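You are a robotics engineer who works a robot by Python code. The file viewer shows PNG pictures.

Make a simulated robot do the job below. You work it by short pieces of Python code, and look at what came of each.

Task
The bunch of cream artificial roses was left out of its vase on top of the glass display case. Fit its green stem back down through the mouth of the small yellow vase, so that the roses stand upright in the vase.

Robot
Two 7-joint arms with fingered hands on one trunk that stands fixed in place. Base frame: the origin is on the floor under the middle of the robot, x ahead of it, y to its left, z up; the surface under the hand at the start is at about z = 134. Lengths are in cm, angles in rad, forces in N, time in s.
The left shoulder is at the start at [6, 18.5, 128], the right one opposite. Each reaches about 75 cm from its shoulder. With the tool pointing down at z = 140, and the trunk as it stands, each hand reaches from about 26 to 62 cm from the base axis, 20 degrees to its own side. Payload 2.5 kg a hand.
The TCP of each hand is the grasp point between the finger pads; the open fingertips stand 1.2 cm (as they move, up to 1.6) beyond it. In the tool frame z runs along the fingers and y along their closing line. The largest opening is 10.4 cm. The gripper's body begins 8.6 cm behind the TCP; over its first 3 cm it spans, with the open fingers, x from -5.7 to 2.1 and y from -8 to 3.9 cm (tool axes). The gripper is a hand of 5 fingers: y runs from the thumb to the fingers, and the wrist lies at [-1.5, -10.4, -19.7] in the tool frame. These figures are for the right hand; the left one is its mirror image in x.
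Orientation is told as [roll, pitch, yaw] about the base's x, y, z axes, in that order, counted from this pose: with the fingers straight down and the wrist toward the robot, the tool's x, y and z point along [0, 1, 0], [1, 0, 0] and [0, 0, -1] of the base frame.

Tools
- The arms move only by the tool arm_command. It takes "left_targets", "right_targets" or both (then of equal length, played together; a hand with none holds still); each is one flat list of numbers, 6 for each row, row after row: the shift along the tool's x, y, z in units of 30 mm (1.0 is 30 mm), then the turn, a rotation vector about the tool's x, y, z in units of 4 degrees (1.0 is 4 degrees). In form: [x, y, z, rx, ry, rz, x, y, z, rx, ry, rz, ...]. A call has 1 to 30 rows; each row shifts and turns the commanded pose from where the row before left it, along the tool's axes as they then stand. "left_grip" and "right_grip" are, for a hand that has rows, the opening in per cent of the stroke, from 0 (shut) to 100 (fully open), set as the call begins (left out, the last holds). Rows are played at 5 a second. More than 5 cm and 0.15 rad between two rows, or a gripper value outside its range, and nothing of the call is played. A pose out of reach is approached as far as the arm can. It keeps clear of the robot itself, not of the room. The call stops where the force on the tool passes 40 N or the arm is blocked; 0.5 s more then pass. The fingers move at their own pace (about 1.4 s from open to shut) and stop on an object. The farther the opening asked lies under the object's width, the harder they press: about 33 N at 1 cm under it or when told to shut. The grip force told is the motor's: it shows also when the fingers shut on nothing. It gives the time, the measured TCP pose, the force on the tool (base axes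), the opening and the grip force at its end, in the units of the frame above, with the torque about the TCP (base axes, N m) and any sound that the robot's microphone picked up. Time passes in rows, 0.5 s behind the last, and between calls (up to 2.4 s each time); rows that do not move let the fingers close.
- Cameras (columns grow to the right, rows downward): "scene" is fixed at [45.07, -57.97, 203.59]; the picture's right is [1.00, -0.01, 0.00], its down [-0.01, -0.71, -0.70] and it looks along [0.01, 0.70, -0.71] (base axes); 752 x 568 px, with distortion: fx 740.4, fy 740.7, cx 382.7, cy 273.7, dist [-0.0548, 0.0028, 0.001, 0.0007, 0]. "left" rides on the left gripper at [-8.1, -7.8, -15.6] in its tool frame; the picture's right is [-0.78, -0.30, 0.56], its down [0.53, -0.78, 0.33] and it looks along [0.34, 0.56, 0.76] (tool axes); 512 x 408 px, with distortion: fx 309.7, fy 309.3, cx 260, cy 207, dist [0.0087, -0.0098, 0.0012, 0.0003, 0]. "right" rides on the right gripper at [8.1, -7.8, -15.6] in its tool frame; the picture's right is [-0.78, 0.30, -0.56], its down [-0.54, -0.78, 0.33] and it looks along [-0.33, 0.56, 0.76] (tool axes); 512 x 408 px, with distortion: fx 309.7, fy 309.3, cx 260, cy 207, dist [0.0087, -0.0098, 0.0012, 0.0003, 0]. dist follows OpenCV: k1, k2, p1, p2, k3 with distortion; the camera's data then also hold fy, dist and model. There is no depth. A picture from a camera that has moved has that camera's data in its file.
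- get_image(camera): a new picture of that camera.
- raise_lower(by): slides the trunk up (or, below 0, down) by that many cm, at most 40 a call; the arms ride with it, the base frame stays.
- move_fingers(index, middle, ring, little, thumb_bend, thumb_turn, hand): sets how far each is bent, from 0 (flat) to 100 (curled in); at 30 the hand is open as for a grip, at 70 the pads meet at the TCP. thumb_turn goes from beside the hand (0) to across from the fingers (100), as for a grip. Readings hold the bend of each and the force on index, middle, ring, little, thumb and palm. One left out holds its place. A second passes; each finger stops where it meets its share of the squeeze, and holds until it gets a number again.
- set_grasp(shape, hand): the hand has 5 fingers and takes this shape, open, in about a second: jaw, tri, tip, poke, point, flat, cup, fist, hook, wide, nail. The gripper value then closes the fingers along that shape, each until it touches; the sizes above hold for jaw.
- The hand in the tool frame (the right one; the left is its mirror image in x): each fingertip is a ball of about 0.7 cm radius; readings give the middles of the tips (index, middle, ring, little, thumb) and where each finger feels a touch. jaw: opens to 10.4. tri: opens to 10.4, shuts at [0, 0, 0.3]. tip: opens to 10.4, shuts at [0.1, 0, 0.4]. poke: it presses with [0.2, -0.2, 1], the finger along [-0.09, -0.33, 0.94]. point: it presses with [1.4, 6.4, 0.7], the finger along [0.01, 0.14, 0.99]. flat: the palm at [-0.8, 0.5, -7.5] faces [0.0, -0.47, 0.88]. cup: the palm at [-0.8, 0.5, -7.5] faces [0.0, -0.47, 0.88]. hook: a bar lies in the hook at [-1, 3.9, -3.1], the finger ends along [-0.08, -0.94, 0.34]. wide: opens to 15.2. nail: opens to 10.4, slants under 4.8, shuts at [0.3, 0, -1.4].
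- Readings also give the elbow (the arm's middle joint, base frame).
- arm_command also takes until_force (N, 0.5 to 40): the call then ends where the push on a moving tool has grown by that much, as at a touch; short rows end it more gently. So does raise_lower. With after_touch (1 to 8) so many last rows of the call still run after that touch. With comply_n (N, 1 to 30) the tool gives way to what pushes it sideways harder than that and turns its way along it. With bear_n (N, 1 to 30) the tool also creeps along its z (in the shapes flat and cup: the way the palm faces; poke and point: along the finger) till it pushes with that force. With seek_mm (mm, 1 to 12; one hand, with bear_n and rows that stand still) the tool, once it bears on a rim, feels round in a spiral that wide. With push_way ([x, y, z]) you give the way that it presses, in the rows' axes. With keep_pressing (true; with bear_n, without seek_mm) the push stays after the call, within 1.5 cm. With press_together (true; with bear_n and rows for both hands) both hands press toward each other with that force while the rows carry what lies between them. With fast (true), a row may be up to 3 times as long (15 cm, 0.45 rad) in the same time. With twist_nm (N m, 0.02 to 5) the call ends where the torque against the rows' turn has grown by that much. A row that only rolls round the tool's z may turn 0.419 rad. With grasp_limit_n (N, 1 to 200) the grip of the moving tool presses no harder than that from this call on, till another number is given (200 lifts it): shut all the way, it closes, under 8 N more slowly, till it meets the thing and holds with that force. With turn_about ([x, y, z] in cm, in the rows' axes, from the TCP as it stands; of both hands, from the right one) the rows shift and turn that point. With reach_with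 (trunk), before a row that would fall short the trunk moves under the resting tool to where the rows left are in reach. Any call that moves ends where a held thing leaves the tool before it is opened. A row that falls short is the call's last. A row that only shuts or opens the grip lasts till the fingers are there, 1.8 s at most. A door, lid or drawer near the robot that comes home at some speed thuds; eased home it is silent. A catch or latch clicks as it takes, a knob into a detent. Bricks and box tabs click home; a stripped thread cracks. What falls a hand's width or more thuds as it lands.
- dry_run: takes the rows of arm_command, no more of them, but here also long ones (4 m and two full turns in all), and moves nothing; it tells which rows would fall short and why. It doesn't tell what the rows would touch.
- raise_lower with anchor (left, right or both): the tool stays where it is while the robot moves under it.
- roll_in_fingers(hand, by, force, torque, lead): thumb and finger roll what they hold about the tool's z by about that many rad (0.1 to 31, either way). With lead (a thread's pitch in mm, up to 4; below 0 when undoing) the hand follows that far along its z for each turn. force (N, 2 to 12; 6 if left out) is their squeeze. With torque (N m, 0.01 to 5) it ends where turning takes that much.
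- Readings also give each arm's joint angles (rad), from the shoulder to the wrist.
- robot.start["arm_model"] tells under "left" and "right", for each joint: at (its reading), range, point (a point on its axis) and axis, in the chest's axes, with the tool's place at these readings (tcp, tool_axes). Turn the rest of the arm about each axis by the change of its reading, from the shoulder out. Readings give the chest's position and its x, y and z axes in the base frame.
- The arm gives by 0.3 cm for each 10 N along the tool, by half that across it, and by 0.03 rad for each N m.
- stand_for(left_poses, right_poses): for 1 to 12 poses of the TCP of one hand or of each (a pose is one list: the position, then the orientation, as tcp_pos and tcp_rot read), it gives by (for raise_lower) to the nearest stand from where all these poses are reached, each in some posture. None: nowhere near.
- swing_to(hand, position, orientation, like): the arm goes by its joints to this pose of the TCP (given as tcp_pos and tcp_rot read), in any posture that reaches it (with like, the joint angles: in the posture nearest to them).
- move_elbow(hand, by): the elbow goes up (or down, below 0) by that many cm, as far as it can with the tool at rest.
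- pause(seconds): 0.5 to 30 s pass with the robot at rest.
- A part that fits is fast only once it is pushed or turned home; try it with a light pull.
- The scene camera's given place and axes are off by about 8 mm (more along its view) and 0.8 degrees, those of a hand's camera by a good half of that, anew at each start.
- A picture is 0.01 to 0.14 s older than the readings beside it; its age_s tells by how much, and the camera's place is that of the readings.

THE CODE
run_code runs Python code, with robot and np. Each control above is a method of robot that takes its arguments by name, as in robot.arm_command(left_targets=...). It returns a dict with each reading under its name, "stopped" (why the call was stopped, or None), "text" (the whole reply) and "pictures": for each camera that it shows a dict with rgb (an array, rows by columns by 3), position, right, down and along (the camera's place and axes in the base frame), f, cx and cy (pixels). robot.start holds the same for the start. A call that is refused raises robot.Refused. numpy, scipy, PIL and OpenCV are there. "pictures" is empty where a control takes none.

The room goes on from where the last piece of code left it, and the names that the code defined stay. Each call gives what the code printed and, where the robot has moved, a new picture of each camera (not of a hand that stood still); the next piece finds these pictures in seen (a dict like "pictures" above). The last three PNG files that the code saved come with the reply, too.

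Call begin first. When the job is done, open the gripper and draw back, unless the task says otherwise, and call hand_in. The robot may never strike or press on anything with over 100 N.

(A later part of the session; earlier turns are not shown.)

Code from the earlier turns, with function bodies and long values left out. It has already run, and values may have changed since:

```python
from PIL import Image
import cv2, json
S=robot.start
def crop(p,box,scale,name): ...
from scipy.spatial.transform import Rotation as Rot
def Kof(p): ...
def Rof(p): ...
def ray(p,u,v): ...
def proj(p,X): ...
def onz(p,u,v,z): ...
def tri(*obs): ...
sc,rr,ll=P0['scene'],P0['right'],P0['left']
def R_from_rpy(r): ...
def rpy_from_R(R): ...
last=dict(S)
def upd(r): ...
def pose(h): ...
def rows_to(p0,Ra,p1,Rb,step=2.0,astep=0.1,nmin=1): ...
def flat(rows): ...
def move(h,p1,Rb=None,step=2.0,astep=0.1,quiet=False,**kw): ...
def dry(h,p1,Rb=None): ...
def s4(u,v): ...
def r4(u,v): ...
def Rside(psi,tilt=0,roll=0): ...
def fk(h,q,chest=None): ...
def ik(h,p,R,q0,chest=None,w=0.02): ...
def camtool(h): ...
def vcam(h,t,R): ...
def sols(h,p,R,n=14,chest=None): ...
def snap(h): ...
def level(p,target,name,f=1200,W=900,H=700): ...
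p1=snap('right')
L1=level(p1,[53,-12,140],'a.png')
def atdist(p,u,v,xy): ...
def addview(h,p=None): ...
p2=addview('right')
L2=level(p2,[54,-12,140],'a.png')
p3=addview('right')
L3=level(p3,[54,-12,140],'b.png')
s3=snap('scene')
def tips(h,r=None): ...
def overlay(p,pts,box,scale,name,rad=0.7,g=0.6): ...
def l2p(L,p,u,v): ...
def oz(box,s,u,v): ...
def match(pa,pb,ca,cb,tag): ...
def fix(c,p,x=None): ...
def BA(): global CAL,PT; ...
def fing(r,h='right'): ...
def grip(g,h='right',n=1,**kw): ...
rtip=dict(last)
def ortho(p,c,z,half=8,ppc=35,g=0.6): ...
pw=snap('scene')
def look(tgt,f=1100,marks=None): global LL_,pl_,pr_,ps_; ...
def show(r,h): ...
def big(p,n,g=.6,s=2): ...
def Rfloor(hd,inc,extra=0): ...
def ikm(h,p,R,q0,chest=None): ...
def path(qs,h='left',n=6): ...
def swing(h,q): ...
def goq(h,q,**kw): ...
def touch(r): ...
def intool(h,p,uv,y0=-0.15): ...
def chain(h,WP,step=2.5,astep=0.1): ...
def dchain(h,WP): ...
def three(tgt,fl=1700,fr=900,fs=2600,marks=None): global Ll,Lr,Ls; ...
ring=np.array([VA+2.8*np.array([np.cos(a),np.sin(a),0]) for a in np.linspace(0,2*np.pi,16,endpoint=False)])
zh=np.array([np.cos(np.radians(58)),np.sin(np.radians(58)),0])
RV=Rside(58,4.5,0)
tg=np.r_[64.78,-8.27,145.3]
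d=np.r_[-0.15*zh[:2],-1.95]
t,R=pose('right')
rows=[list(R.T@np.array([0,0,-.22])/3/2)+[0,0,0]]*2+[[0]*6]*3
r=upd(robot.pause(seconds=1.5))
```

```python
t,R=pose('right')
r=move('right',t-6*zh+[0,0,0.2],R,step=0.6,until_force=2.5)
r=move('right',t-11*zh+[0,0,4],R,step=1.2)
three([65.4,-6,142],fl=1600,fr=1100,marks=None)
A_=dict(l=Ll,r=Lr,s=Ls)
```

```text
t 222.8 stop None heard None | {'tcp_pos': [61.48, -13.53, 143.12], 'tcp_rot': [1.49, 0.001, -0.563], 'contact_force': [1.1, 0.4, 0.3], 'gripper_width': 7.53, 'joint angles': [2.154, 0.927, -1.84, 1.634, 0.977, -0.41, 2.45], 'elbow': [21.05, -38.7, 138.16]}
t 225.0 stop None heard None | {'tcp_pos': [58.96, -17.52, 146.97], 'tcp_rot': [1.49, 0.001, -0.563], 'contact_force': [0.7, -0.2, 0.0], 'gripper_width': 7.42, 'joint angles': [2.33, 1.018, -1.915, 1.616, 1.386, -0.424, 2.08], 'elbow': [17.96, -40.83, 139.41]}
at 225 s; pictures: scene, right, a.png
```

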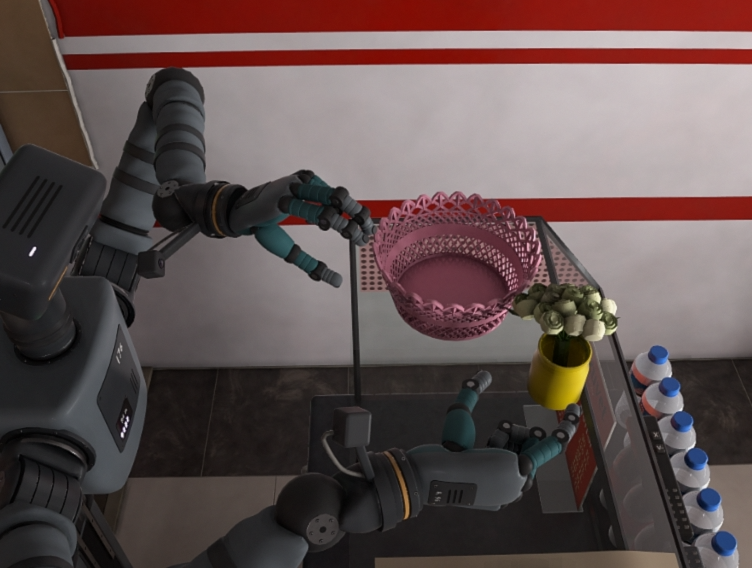

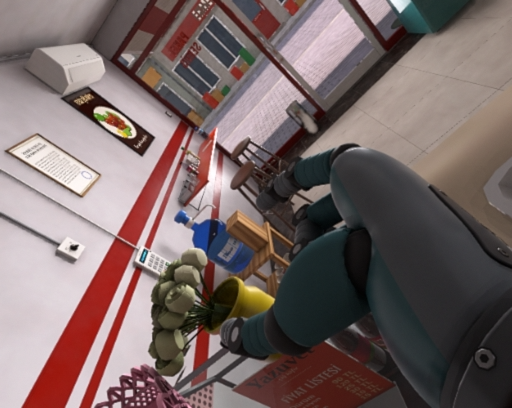

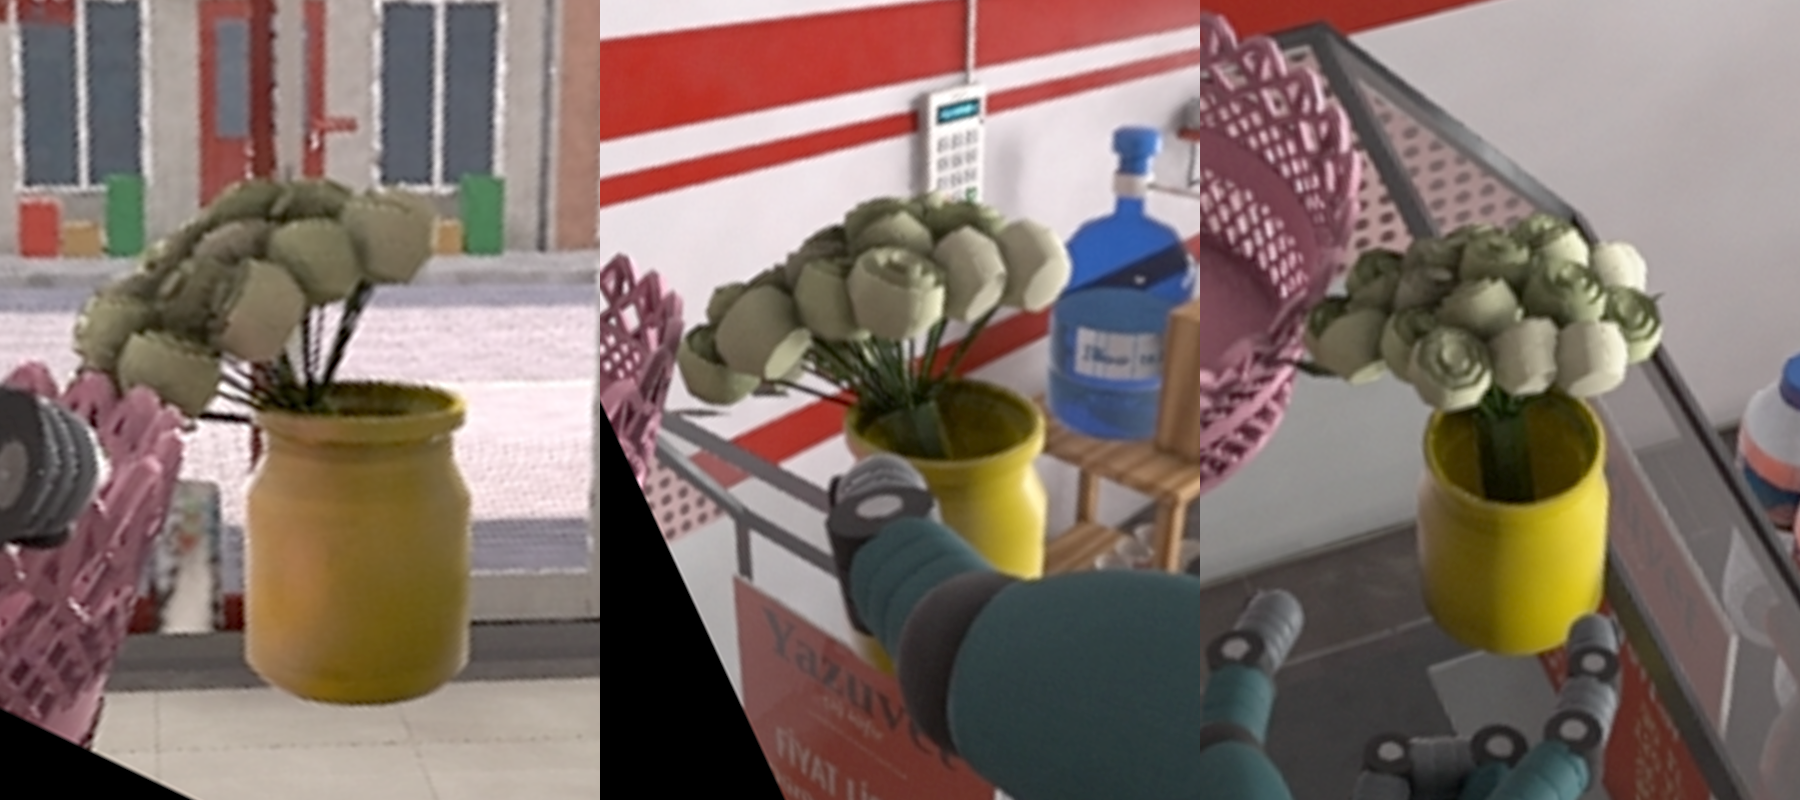

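```python
FL={}
for n,obs in dict(a=[(Lr,118,362),(Ls,172,275),(Ll,170,372)],b=[(Lr,165,330),(Ls,145,345),(Ll,255,310)],c=[(Lr,230,298),(Ls,210,335),(Ll,315,260)],d=[(Lr,297,292),(Ls,250,365),(Ll,390,238)],e=[(Lr,372,272),(Ls,325,358)],f=[(Lr,432,265),(Ls,392,358)],top=[(Lr,315,403),(Ls,303,418)],low=[(Lr,332,455),(Ls,305,497)]).items():
    FL[n],e=tri(*obs);print(n,FL[n],e)
I0={}
Ls0=fix('scene',s3)
def fx(L,p,u,v): return (fix('right',p),*l2p(L,p,u,v))
sx=lambda u,v:(Ls0,*oz((340,300),4,u,v))
for n,obs in dict(a=[sx(135,272),fx(L2,p2,135,172),fx(L1,p1,228,155),fx(L3,p3,300,143)],b=[sx(175,335),fx(L2,p2,218,147),fx(L1,p1,328,138),fx(L3,p3,405,130)],c=[sx(270,355),fx(L2,p2,312,142),fx(L1,p1,420,135),fx(L3,p3,487,130)],d=[sx(322,420),fx(L2,p2,395,155),fx(L1,p1,497,155),fx(L3,p3,552,155)],e=[sx(413,385),fx(L2,p2,455,163)],f=[sx(493,385),fx(L2,p2,495,177)],g=[sx(520,297),(fix('right',rr),*oz((0,0),4,595,360))],h=[sx(487,205),(fix('right',rr),*oz((0,0),4,470,255))]).items():
    I0[n],e=tri(*obs);print(n,(I0[n]-PT['stem_top']).round(2),e)
ks='abcdef'
A=np.array([I0[k] for k in ks]+[PT['stem_top']]);B=np.array([FL[k] for k in ks]+[FL['top']])
Rm,rs=Rot.align_vectors(B-B.mean(0),A-A.mean(0));tr_=lambda X:Rm.apply(X-A.mean(0))+B.mean(0)
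print((tr_(A)-B).round(2));axis=Rm.apply([0,0,1]);print('axis',axis,np.degrees(np.arccos(axis[2])),np.degrees(np.arctan2(axis[1],axis[0])))
print('top',tr_(PT['stem_top']),'bot',tr_(PT['stem_bot']),'g',tr_(I0['g']),'h',tr_(I0['h']),proj(Ls,[tr_(I0['g']),tr_(I0['h'])]))
```

```text
a [ 62.43  -1.88 143.53] [0.6, 0.98, 0.63]
b [ 61.08  -4.68 145.03] [0.37, 0.31, 0.17]
c [ 62.5   -6.09 146.05] [0.13, 0.13, 0.02]
d [ 63.01  -8.04 146.53] [0.08, 0.06, 0.02]
e [ 65.18  -8.67 146.62] [0.06, 0.06]
f [ 67.11  -9.21 146.44] [0.02, 0.02]
top [ 65.11  -6.91 142.26] [0.05, 0.05]
low [ 64.18  -8.79 141.37] [0.44, 0.44]
a [-4.95  0.    2.85] [0.09, 0.16, 0.04, 0.15]
b [-3.92 -2.26  3.25] [0.18, 0.2, 0.12, 0.17]
c [-1.76 -3.31  3.52] [0.17, 0.09, 0.13, 0.14]
d [-0.52 -4.78  3.06] [0.13, 0.1, 0.14, 0.07]
e [ 1.75 -3.95  3.14] [0.19, 0.19]
f [ 3.56 -3.61  2.83] [0.02, 0.02]
g [ 4.33 -1.41  3.08] [0.22, 0.22]
h [3.92 1.53 3.52] [0.11, 0.11]
[[-0.58 -0.52 -0.06]
 [ 0.43  0.37  0.05]
 [ 0.24  0.01  0.11]
 [-0.14  0.05  0.15]
 [ 0.02  0.03  0.08]
 [-0.29 -0.35  0.12]
 [ 0.33  0.39 -0.45]]
axis [0.16038634 0.48444097 0.85999603] 30.68386311188636 71.68157905972329
top [ 65.44079657  -6.51554278 141.80646153] bot [ 64.18482211 -10.0609509  135.46582741] g [ 68.70059491  -8.37068123 145.82920713] h [ 70.05915325  -5.93718967 144.71667035] [[428.99364929 339.48450194]
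 [436.28329714 300.4808913 ]]
at 225 s; pictures: none, as the robot has not moved
```

```python
FL['a'],e=tri((Lr,118,362),(Ll,170,372));print(FL['a'],e)
A=np.array([I0[k] for k in ks]+[PT['stem_top']]);B=np.array([FL[k] for k in ks]+[FL['top']])
Rm,rs=Rot.align_vectors(B-B.mean(0),A-A.mean(0));Am,Bm=A.mean(0),B.mean(0);tr_=lambda X:Rm.apply(X-Am)+Bm
print((tr_(A)-B).round(2));axis=Rm.apply([0,0,1]);print('axis',axis,np.degrees(np.arccos(axis[2])),np.degrees(np.arctan2(axis[1],axis[0])))
print('top',tr_(PT['stem_top']),'bot',tr_(PT['stem_bot']))
def Raxis(x,psi):
    h=np.array([np.cos(np.radians(psi)),np.sin(np.radians(psi)),0]);x=x/np.linalg.norm(x);y=np.cross(h,x);y/=np.linalg.norm(y);return np.array([x,y,np.cross(x,y)]).T
RH=Raxis(axis,79);HC=tr_(PT['stem_top']+[0,0,3.15]);print('HC',HC,RH.round(2))
for k in 'abcdefgh': print(k,(RH.T@(tr_(I0[k])-HC)).round(2))
preH=HC-12*RH[:,2]
print(dchain('right',[(preH,RH),(HC,RH)]))
```

```text
[ 61.59  -2.49 143.43] [0.04, 0.04]
[[-0.17 -0.19 -0.05]
 [ 0.17  0.13  0.02]
 [ 0.12 -0.11  0.11]
 [-0.13 -0.04  0.2 ]
 [ 0.07  0.09  0.1 ]
 [-0.19 -0.18  0.13]
 [ 0.13  0.3  -0.51]]
axis [0.14681497 0.52277749 0.83973154] 32.888218303939105 74.31332257303944
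top [ 65.2423757   -6.60805546 141.75490293] bot [ 64.0848899  -10.4410228  135.56461864]
HC [ 65.70484287  -4.96130636 144.40005728] [[ 0.15  0.98  0.13]
 [ 0.52 -0.19  0.83]
 [ 0.84 -0.05 -0.54]]
a [-0.3  -4.58  1.88]
b [ 0.1  -4.48 -0.6 ]
c [ 0.37 -2.88 -2.39]
d [-0.09 -2.3  -4.22]
e [-0.01  0.12 -4.32]
f [-0.32  1.92 -4.69]
g [-0.07  3.47 -2.95]
h [ 0.37  4.21 -0.07]
(5, 'right hand would fall short: row 3, 4, 5 (row 3: the arm is stretched; short by 1.5 cm and 0.14 rad; no clear posture reaches the last pose from here;')
at 225 s; pictures: scene
```

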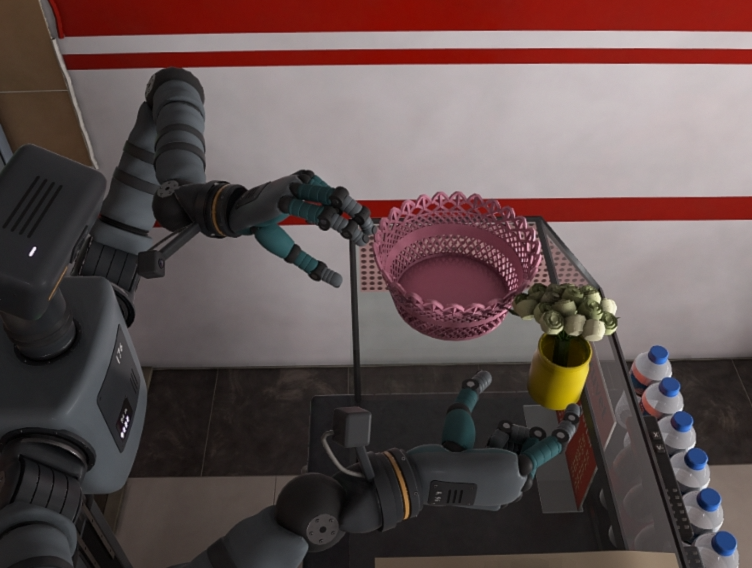

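```python
print(last['chest position'],last['trunk travel left (down, up)'])
def Rgr(psi,less): return Raxis(axis,psi)@Rot.from_euler('y',np.radians(less)).as_matrix()
for psi in (79,75):
  for less in (10,14,18):
    R=Rgr(psi,less);pre=HC-10*R[:,2]
    w=lambda p:np.linalg.norm(p+R@np.array([-1.5,-10.5,-19.7])-np.array([6,-18.5,129.4]))
    print(psi,less,'tilt',np.degrees(np.arcsin(-R[2,2])).round(),w(pre).round(1),w(HC).round(1),dchain('right',[(pre,R),(HC,R)]))
```

```text
[0.4, -0.11, 128.71] [-84.1, 0.9]
79 10 tilt 23.0 52.8 51.1 (4, 'right hand would fall short: row 2 (row 2: the arm is stretched; short by 0.3 cm and 0.017 rad; another posture of the arm reaches the last pose; with')
79 14 tilt 19.0 51.9 50.5 (4, 'every row is in reach')
79 18 tilt 15.0 50.9 49.8 (4, 'every row is in reach')
75 10 tilt 23.0 50.5 49.6 (4, 'every row is in reach')
75 14 tilt 19.0 49.5 49.0 (4, 'every row is in reach')
75 18 tilt 15.0 48.6 48.4 (4, 'every row is in reach')
at 225 s; pictures: scene
```

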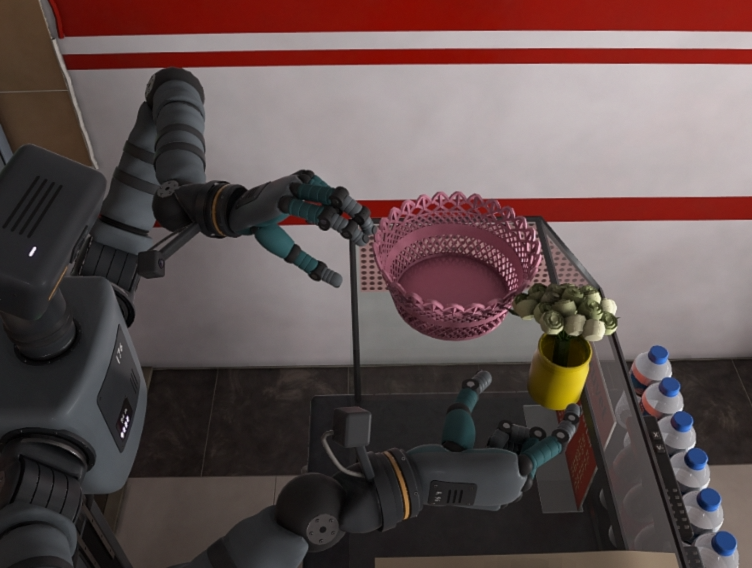

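```python
r=grip(60,'right',grasp_limit_n=50)
r=upd(robot.set_grasp(shape='wide',hand='right'));fing(r)
RH=Rgr(76,11);preH=HC-11*RH[:,2]
r=move('right',preH-[1.5,0,0],RH,step=1.0,astep=0.06)
for b,tb in ((32,28),(27,20),(23,12)):
    r=upd(robot.move_fingers(index=b,middle=b,ring=12,little=10,thumb_bend=tb,hand='right'));fing(r)
r=move('right',preH,RH,step=0.7)
three([65.4,-7,144],fl=1400,fr=900,marks=np.r_[tips('right')[[0,1,4]],[tr_(I0[k]) for k in 'abcdefgh']])
```

```text
wide w 15.05 bend [15.0, 17.0, 18.0, 12.0, 0.0, 100.0] 
 tips [[0.63, 8.11, -1.24], [-1.13, 8.06, -1.2], [-2.82, 7.76, -1.29], [-4.46, 7.02, -3.02], [-0.03, -8.3, -1.42]] F [0.0, 0.0, 0.0, 0.1, 0.0, 0.0]
t 229.1 stop None heard None | {'tcp_pos': [61.64, -14.93, 148.66], 'tcp_rot': [1.189, 0.017, -0.243], 'contact_force': [-0.2, -0.2, 0.4], 'gripper_width': 15.21, 'joint angles': [2.136, 0.641, -1.552, 0.812, 2.185, -0.979, 0.892], 'elbow': [25.43, -33.25, 141.15]}
fingers w 10.21 bend [32.0, 32.0, 12.0, 11.0, 19.0, 100.0] 
 tips [[0.63, 5.64, 0.4], [-1.11, 5.69, 0.45], [-3.0, 8.5, -1.06], [-5.01, 7.08, -3.03], [-1.85, -5.79, -0.09]] F [0.1, 0.1, 0.0, 0.0, 0.0, 0.0]
fingers w 11.44 bend [29.0, 27.0, 12.0, 11.0, 19.0, 100.0] 
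 tips [[0.63, 6.21, 0.1], [-1.04, 6.4, 0.31], [-3.0, 8.5, -1.06], [-5.01, 7.08, -3.03], [-1.81, -6.53, -0.39]] F [0.0, 0.1, 0.1, 0.0, 0.0, 0.0]
fingers w 12.44 bend [24.0, 23.0, 12.0, 11.0, 14.0, 100.0] 
 tips [[0.65, 6.82, -0.13], [-1.12, 7.12, 0.22], [-3.0, 8.5, -1.06], [-5.01, 7.08, -3.03], [-1.86, -6.98, -0.51]] F [0.1, 0.0, 0.1, 0.1, 0.1, 0.0]
t 234.0 stop None heard None | {'tcp_pos': [63.2, -14.72, 148.65], 'tcp_rot': [1.189, 0.017, -0.243], 'contact_force': [-1.0, 0.0, -0.5], 'gripper_width': 12.5, 'joint angles': [2.11, 0.543, -1.518, 0.628, 2.203, -1.025, 0.805], 'elbow': [26.55, -30.67, 141.3]}
at 234 s; pictures: scene, right, a.png
```

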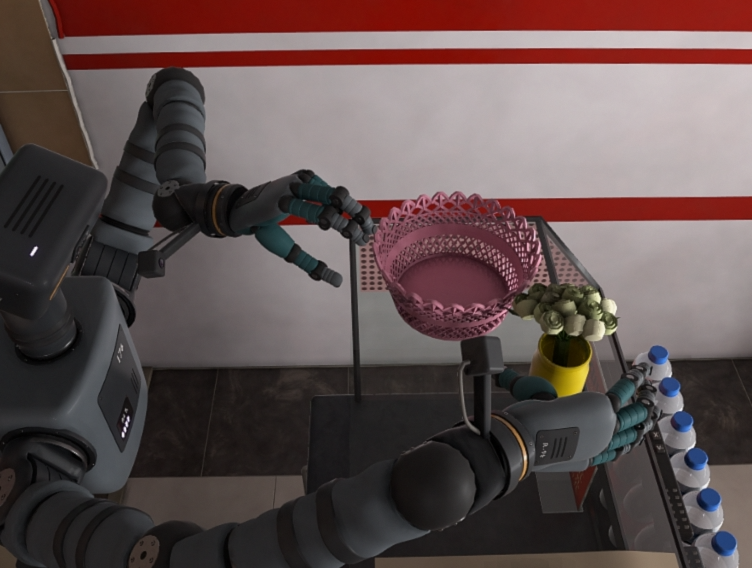

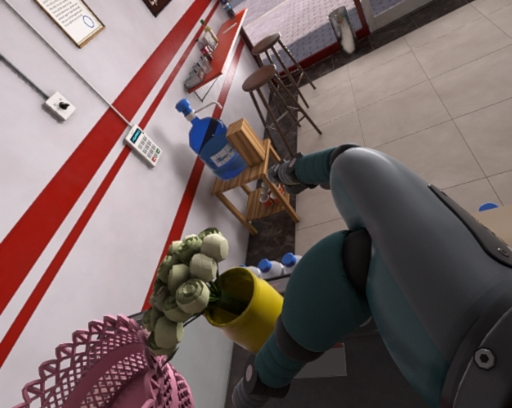

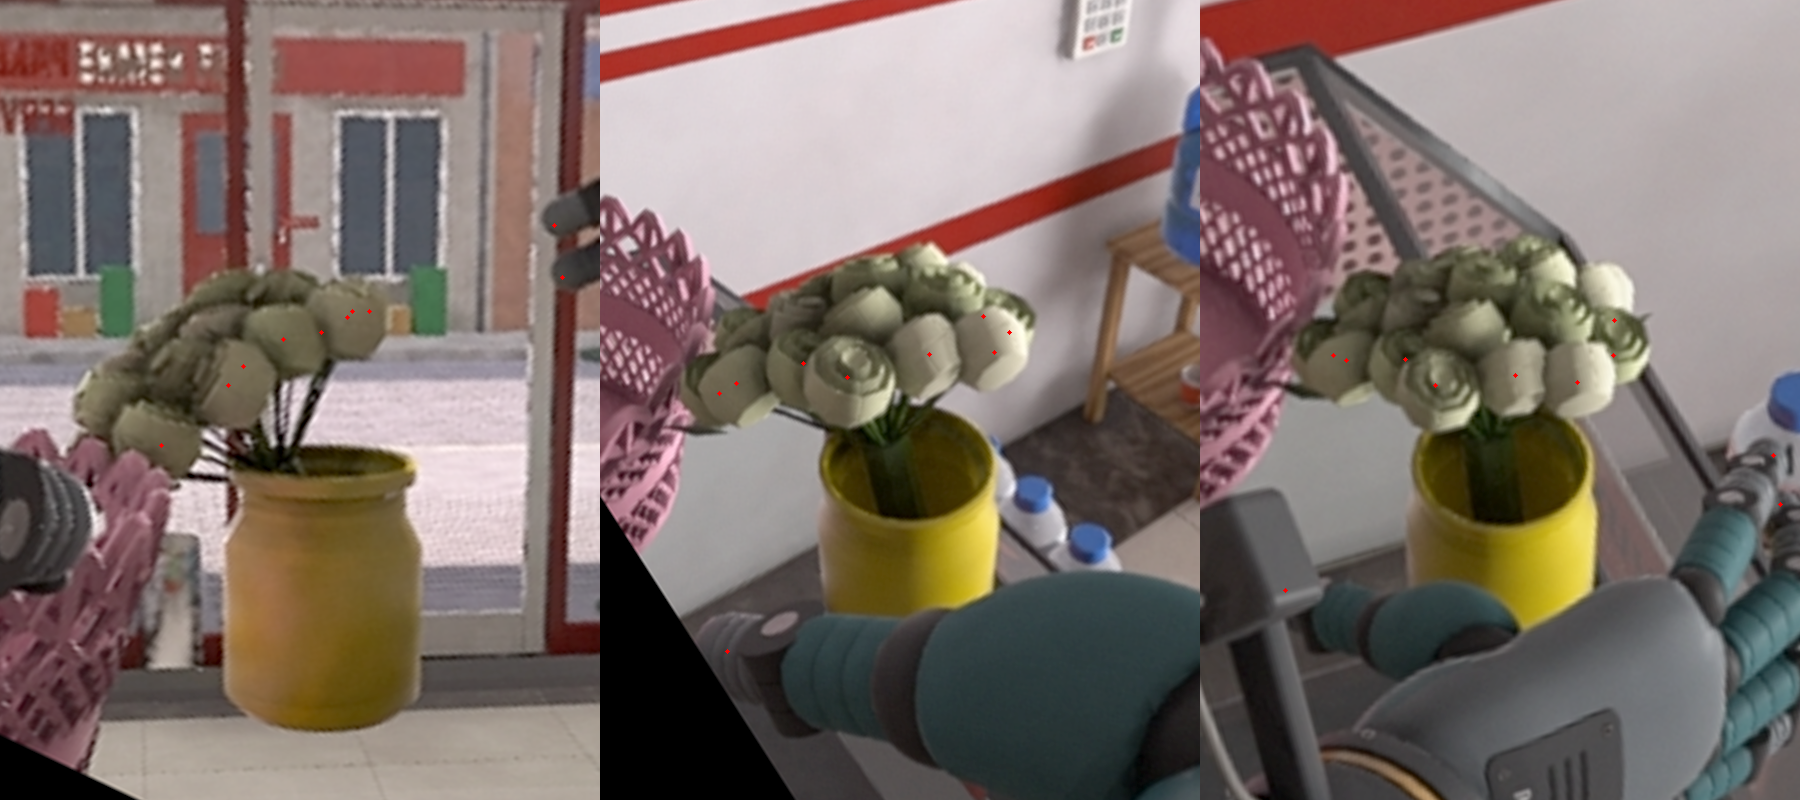

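```python
for tb,tt in ((12,90),(12,84),(22,88)):
    r=upd(robot.move_fingers(thumb_bend=tb,thumb_turn=tt,hand='right'));fing(r)
def orthotool(p,t,R,x0=0,ppc=40,yr=(-11,11),zr=(-13,8),g=.6):
    W=int((yr[1]-yr[0])*ppc);Hh=int((zr[1]-zr[0])*ppc);u,v=np.meshgrid(np.arange(W),np.arange(Hh))
    Y=yr[0]+u/ppc;Z=zr[1]-v/ppc
    X=t+np.stack([np.full(Y.shape,x0),Y,Z],-1)@R.T
    uv=proj(p,X.reshape(-1,3)).reshape(Hh,W,2).astype(np.float32)
    im=cv2.remap(np.asarray(p['rgb']).astype(np.uint8),uv[...,0],uv[...,1],cv2.INTER_CUBIC)
    im=np.ascontiguousarray((255*(im/255.)**g).astype(np.uint8))
    f=lambda y,z:(int((y-yr[0])*ppc),int((zr[1]-z)*ppc))
    for y in range(yr[0],yr[1]+1):
        for z in range(zr[0],zr[1]+1): cv2.circle(im,f(y,z),3 if (y==0 and z==0) else 1,(255,255,0),-1)
    return im,f
t,R=pose('right');im,f=orthotool(fix('scene',snap('scene')),t,R)
for k in 'abcdefgh':
    c=RH.T@(tr_(I0[k])-HC);cv2.circle(im,f(c[1],c[2]),int(1.35*40),(255,0,0),1);print(k,c.round(2))
Image.fromarray(im).save('a.png')
```

```text
fingers w 12.73 bend [24.0, 23.0, 12.0, 11.0, 4.0, 91.0] 
 tips [[0.65, 6.82, -0.13], [-1.12, 7.12, 0.22], [-3.0, 8.5, -1.06], [-5.01, 7.08, -3.03], [1.59, -7.48, -0.64]] F [0.0, 0.0, 0.1, 0.0, 0.1, 0.0]
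fingers w 12.83 bend [24.0, 23.0, 12.0, 11.0, 10.0, 82.0] 
 tips [[0.65, 6.82, -0.13], [-1.12, 7.12, 0.22], [-3.0, 8.5, -1.06], [-5.01, 7.08, -3.03], [2.48, -7.48, -0.71]] F [0.0, 0.0, 0.0, 0.1, 0.0, 0.0]
fingers w 12.08 bend [24.0, 23.0, 12.0, 11.0, 22.0, 85.0] 
 tips [[0.65, 6.82, -0.13], [-1.12, 7.12, 0.22], [-3.0, 8.5, -1.06], [-5.01, 7.08, -3.03], [1.89, -6.8, -0.24]] F [0.1, 0.0, 0.0, 0.1, 0.1, 0.0]
a [-0.59 -4.69  1.51]
b [ 0.27 -4.44 -0.84]
c [ 0.86 -2.73 -2.45]
d [ 0.75 -2.03 -4.29]
e [ 0.81  0.39 -4.22]
f [ 0.56  2.21 -4.54]
g [ 0.46  3.65 -2.69]
h [0.33 4.2  0.26]
at 237 s; pictures: scene, right, a.png
```

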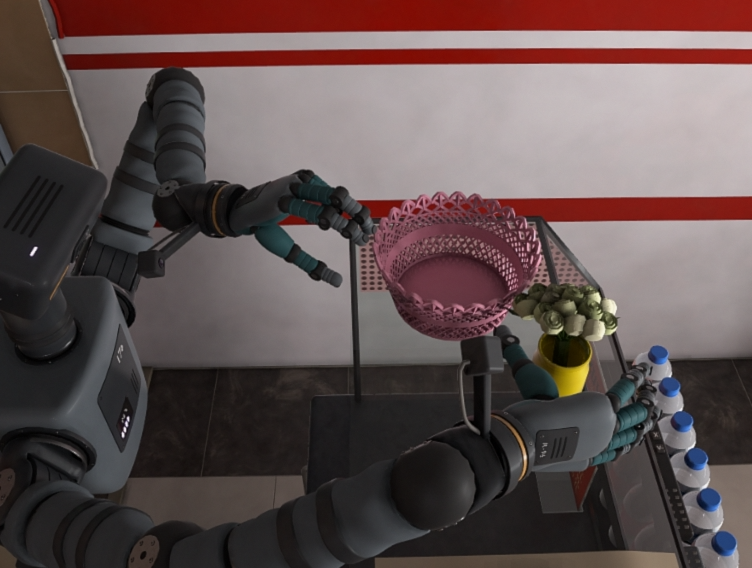

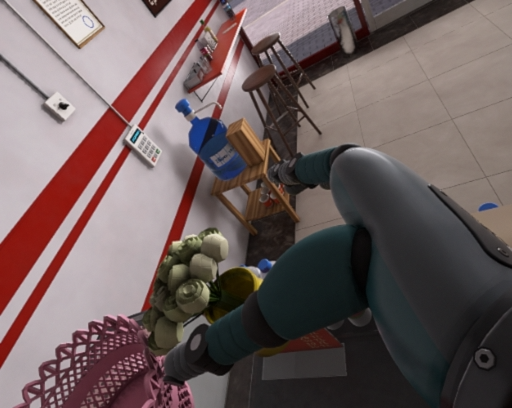

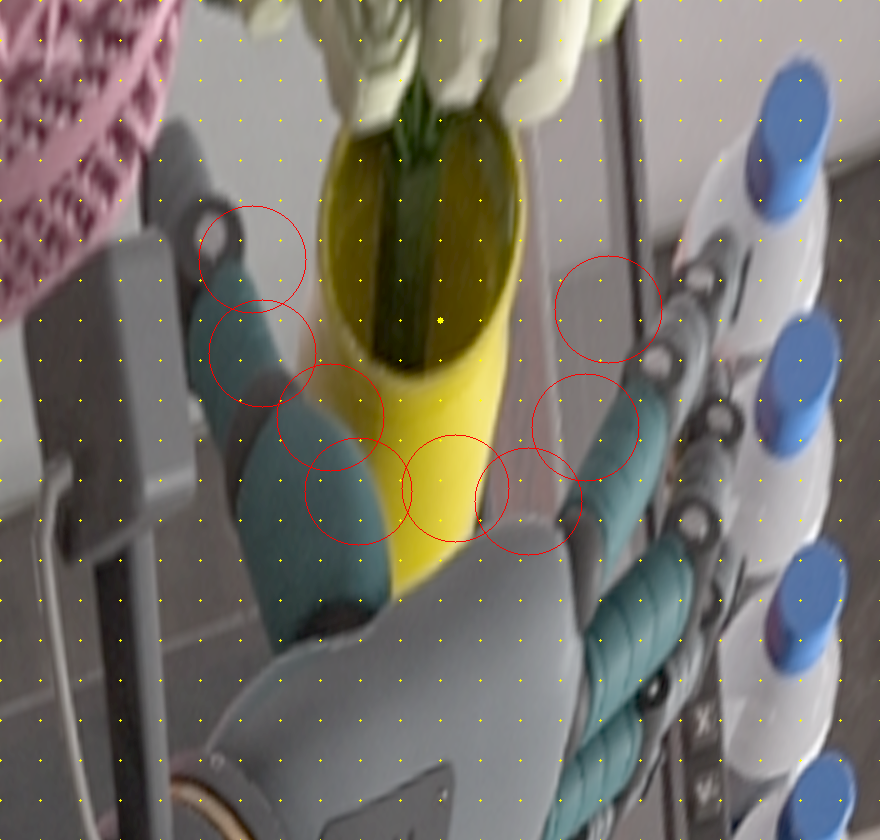

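```python
tw=np.array(rtip['right_tcp_pos']);Rw=R_from_rpy(rtip['right_tcp_rot'])
ims=[]
for p in (pw,):
    im,f=orthotool(fix('scene',p),tw,Rw,x0=0.0,zr=(-14,6))
    for k in 'abcdefgh':
        c=RH.T@(tr_(I0[k])-HC);cv2.circle(im,f(c[1],c[2]),int(1.35*40),(255,0,0),1)
    ims.append(im)
im,f=orthotool(fix('scene',sc),np.array(S['left_tcp_pos']),R_from_rpy(S['left_tcp_rot']),x0=0,zr=(-14,6))
for k in 'abcdefgh':
    c=RH.T@(tr_(I0[k])-HC);cv2.circle(im,f(c[1],c[2]),int(1.35*40),(255,0,0),1)
ims.append(im)
Image.fromarray(np.hstack(ims)).save('a.png')
```

```text
at 237 s; pictures: a.png
```

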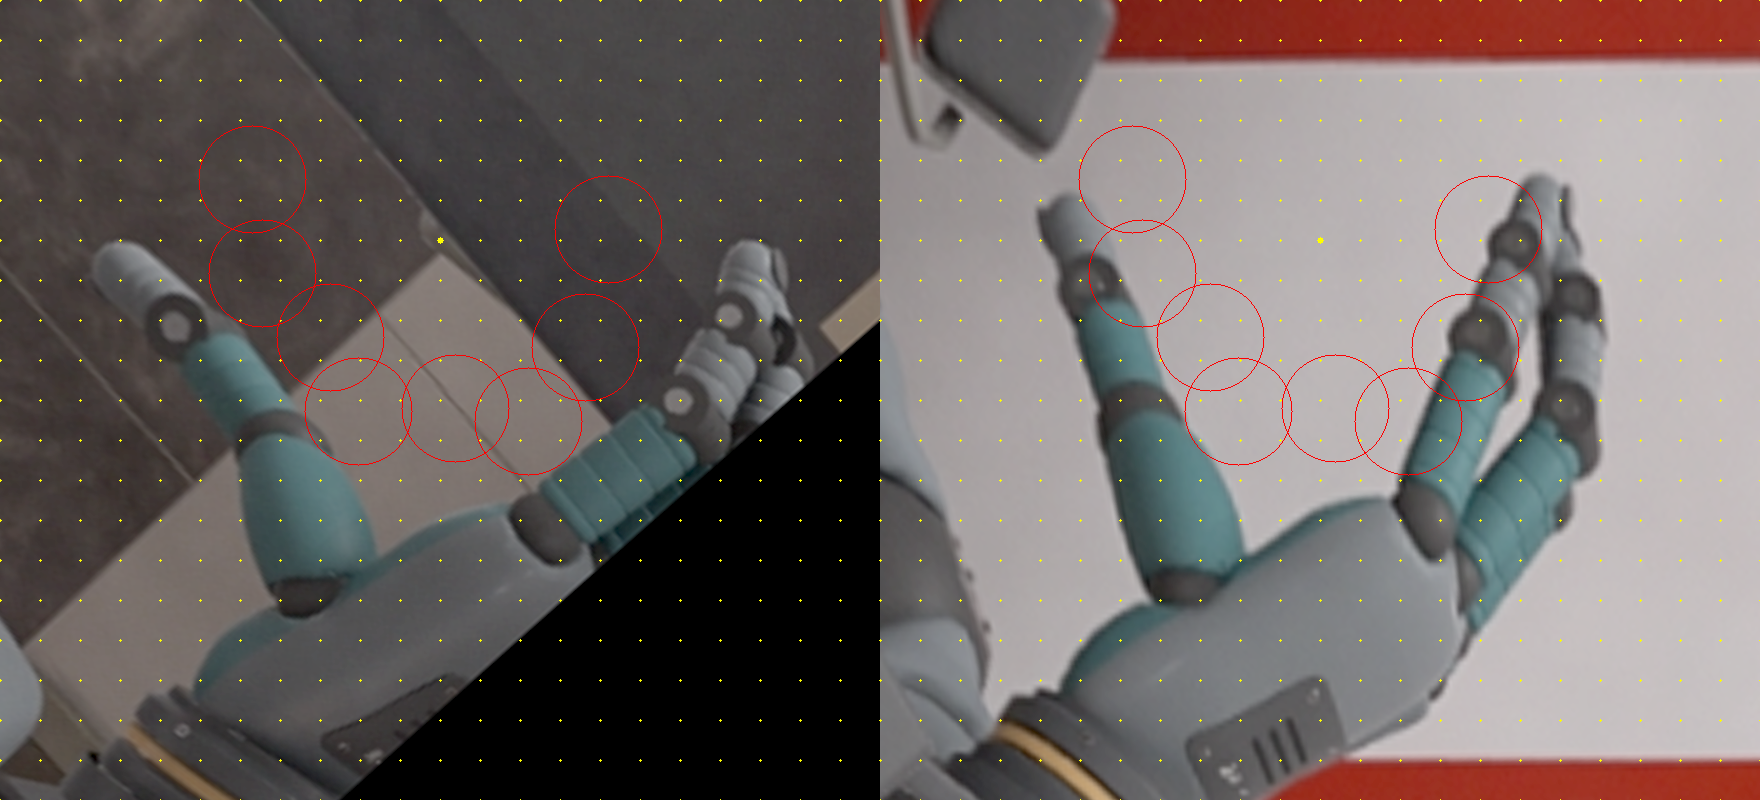

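```python
for tb,tt in ((26,97),(12,97)):
    r=upd(robot.move_fingers(thumb_bend=tb,thumb_turn=tt,hand='right'));fing(r)
pb_,pg_=tr_(I0['b']),tr_(I0['g']);print(pb_,pg_,np.linalg.norm(pb_-pg_))
print('g seen',tri((Lr,408,312),(Ls,420,343)),'b seen',tri((Lr,138,385),(Ls,142,362),(Ll,235,385)))
y=(pg_-pb_)/np.linalg.norm(pg_-pb_);print(y,np.degrees(np.arctan2(y[1],y[0]))+90)
```

```text
fingers w 11.58 bend [24.0, 23.0, 12.0, 11.0, 19.0, 96.0] 
 tips [[0.65, 6.82, -0.13], [-1.12, 7.12, 0.22], [-3.0, 8.5, -1.06], [-5.01, 7.08, -3.03], [0.5, -6.33, 0.03]] F [0.0, 0.1, 0.0, 0.0, 0.0, 0.0]
fingers w 12.65 bend [24.0, 23.0, 12.0, 11.0, 10.0, 94.0] 
 tips [[0.65, 6.82, -0.13], [-1.12, 7.12, 0.22], [-3.0, 8.5, -1.06], [-5.01, 7.08, -3.03], [0.58, -7.36, -0.46]] F [0.0, 0.0, 0.0, 0.0, 0.1, 0.0]
[ 61.24547282  -4.55201126 145.04835888] [ 68.70701437  -8.10733316 145.75474685] 8.295414395917792
g seen (array([ 68.95,  -7.84, 146.14]), [0.13, 0.13]) b seen (array([ 61.14,  -4.69, 145.09]), [0.07, 0.08, 0.04])
[ 0.89947785 -0.42858882  0.08515403] 64.52284269524964
at 239 s; pictures: scene, right
```

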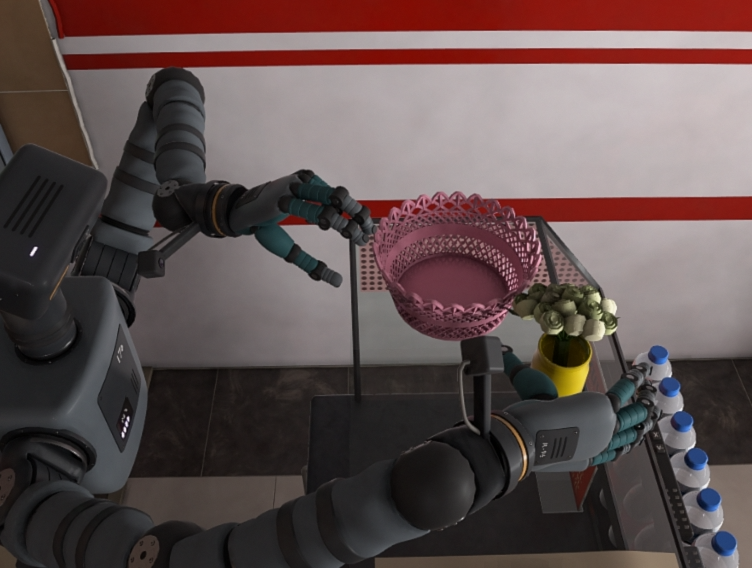

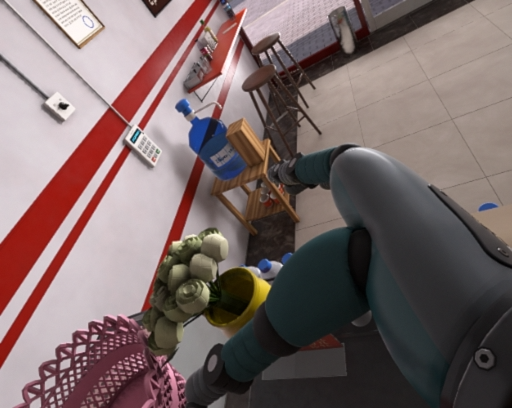

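```python
r=upd(robot.move_fingers(index=21,middle=21,thumb_bend=12,thumb_turn=98,hand='right'));fing(r)
pb_=np.array([61.15,-4.65,145.07]);pg_=np.array([68.85,-7.95,145.85]);y=(pg_-pb_)/np.linalg.norm(pg_-pb_)
z=Rside(67,24)[:,2];z=z-y*(z@y);z/=np.linalg.norm(z);RH=np.array([np.cross(y,z),y,z]).T
GH=(pb_+pg_)/2+0.3*RH[:,2]+0.25*RH[:,0];print(GH,RH.round(2))
d=dchain('right',[(GH-9*RH[:,2],RH),(GH,RH)]);print(d)
if 'every' in d[1]:
    r=move('right',GH-9*RH[:,2],RH,step=0.8,astep=0.05)
    r=move('right',GH-3.5*RH[:,2],RH,step=0.6,until_force=2.5)
three([65,-6.5,144],fl=1400,fr=700,marks=np.r_[tips('right')[[0,1,4]],[pb_,pg_]])
```

```text
fingers w 13.09 bend [21.0, 21.0, 12.0, 11.0, 11.0, 94.0] 
 tips [[0.68, 7.13, -0.3], [-1.08, 7.51, 0.07], [-3.0, 8.5, -1.06], [-5.01, 7.08, -3.03], [0.43, -7.34, -0.37]] F [0.0, 0.0, 0.0, 0.0, 0.1, 0.1]
[ 65.13881247  -5.95090648 145.56660588] [[ 0.08  0.92  0.39]
 [ 0.41 -0.39  0.83]
 [ 0.91  0.09 -0.4 ]]
(3, 'every row is in reach')
t 240.8 stop None heard None | {'tcp_pos': [61.63, -13.27, 149.2], 'tcp_rot': [1.151, -0.087, -0.405], 'contact_force': [-0.3, 0.8, -0.5], 'gripper_width': 13.09, 'joint angles': [2.293, 0.696, -1.784, 1.117, 1.965, -0.74, 1.237], 'elbow': [22.77, -34.03, 142.75]}
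t 243.5 stop None heard None | {'tcp_pos': [63.69, -9.05, 146.91], 'tcp_rot': [1.156, -0.092, -0.403], 'contact_force': [0.3, 0.7, -0.8], 'gripper_width': 13.09, 'joint angles': [2.239, 0.602, -1.815, 1.121, 1.883, -0.635, 1.354], 'elbow': [24.63, -32.15, 142.52]}
at 243 s; pictures: scene, right, a.png
```

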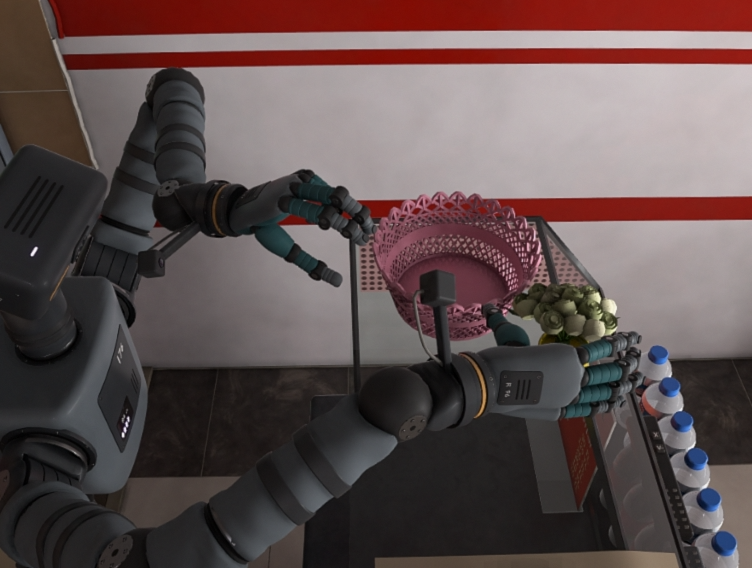

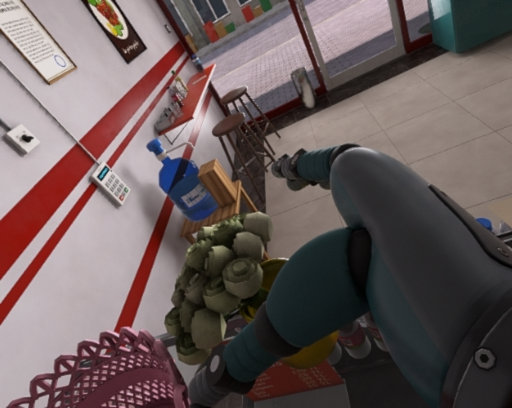

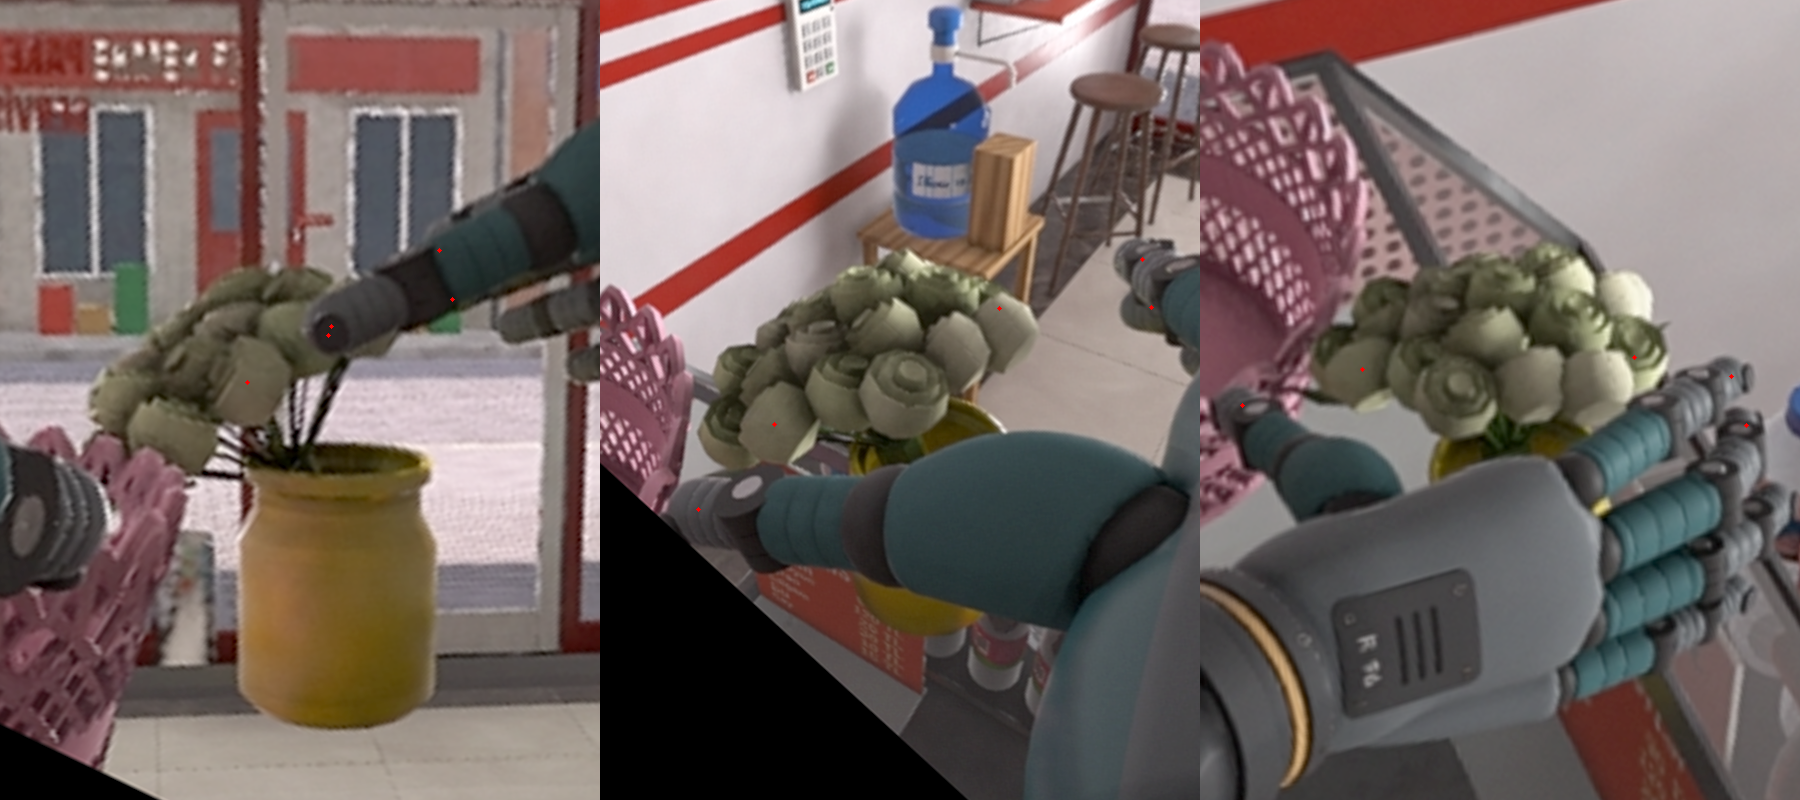

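```python
r=upd(robot.move_fingers(thumb_bend=12,thumb_turn=99,hand='right'));fing(r)
th=r['right_fingertips'][4][0]
if -0.9<th<0.6:
    r=move('right',GH,RH,step=0.5,until_force=2);fing(r);touch(r)
three([65,-6.5,144],fl=1400,fr=700,marks=np.r_[tips('right')[[0,1,4]],[pb_,pg_]])
```

```text
fingers w 13.02 bend [21.0, 21.0, 12.0, 11.0, 12.0, 95.0] 
 tips [[0.68, 7.13, -0.3], [-1.08, 7.51, 0.07], [-3.0, 8.5, -1.06], [-5.04, 7.03, -3.0], [0.36, -7.39, -0.44]] F [0.0, 0.0, 0.0, 0.0, 0.1, 0.0]
t 246.7 stop None heard None | {'tcp_pos': [65.32, -5.91, 145.61], 'tcp_rot': [1.156, -0.092, -0.403], 'contact_force': [0.9, -0.7, -0.3], 'gripper_width': 13.02, 'joint angles': [2.227, 0.506, -1.876, 1.075, 1.883, -0.569, 1.407], 'elbow': [26.04, -29.98, 142.86]}
fingers w 13.02 bend [21.0, 21.0, 12.0, 11.0, 12.0, 95.0] 
 tips [[0.68, 7.13, -0.3], [-1.08, 7.51, 0.07], [-3.0, 8.5, -1.06], [-5.04, 7.03, -3.0], [0.36, -7.39, -0.44]] F [0.1, 0.1, 0.0, 0.1, 0.0, 0.0]
[]
at 247 s; pictures: scene, right, a.png
```

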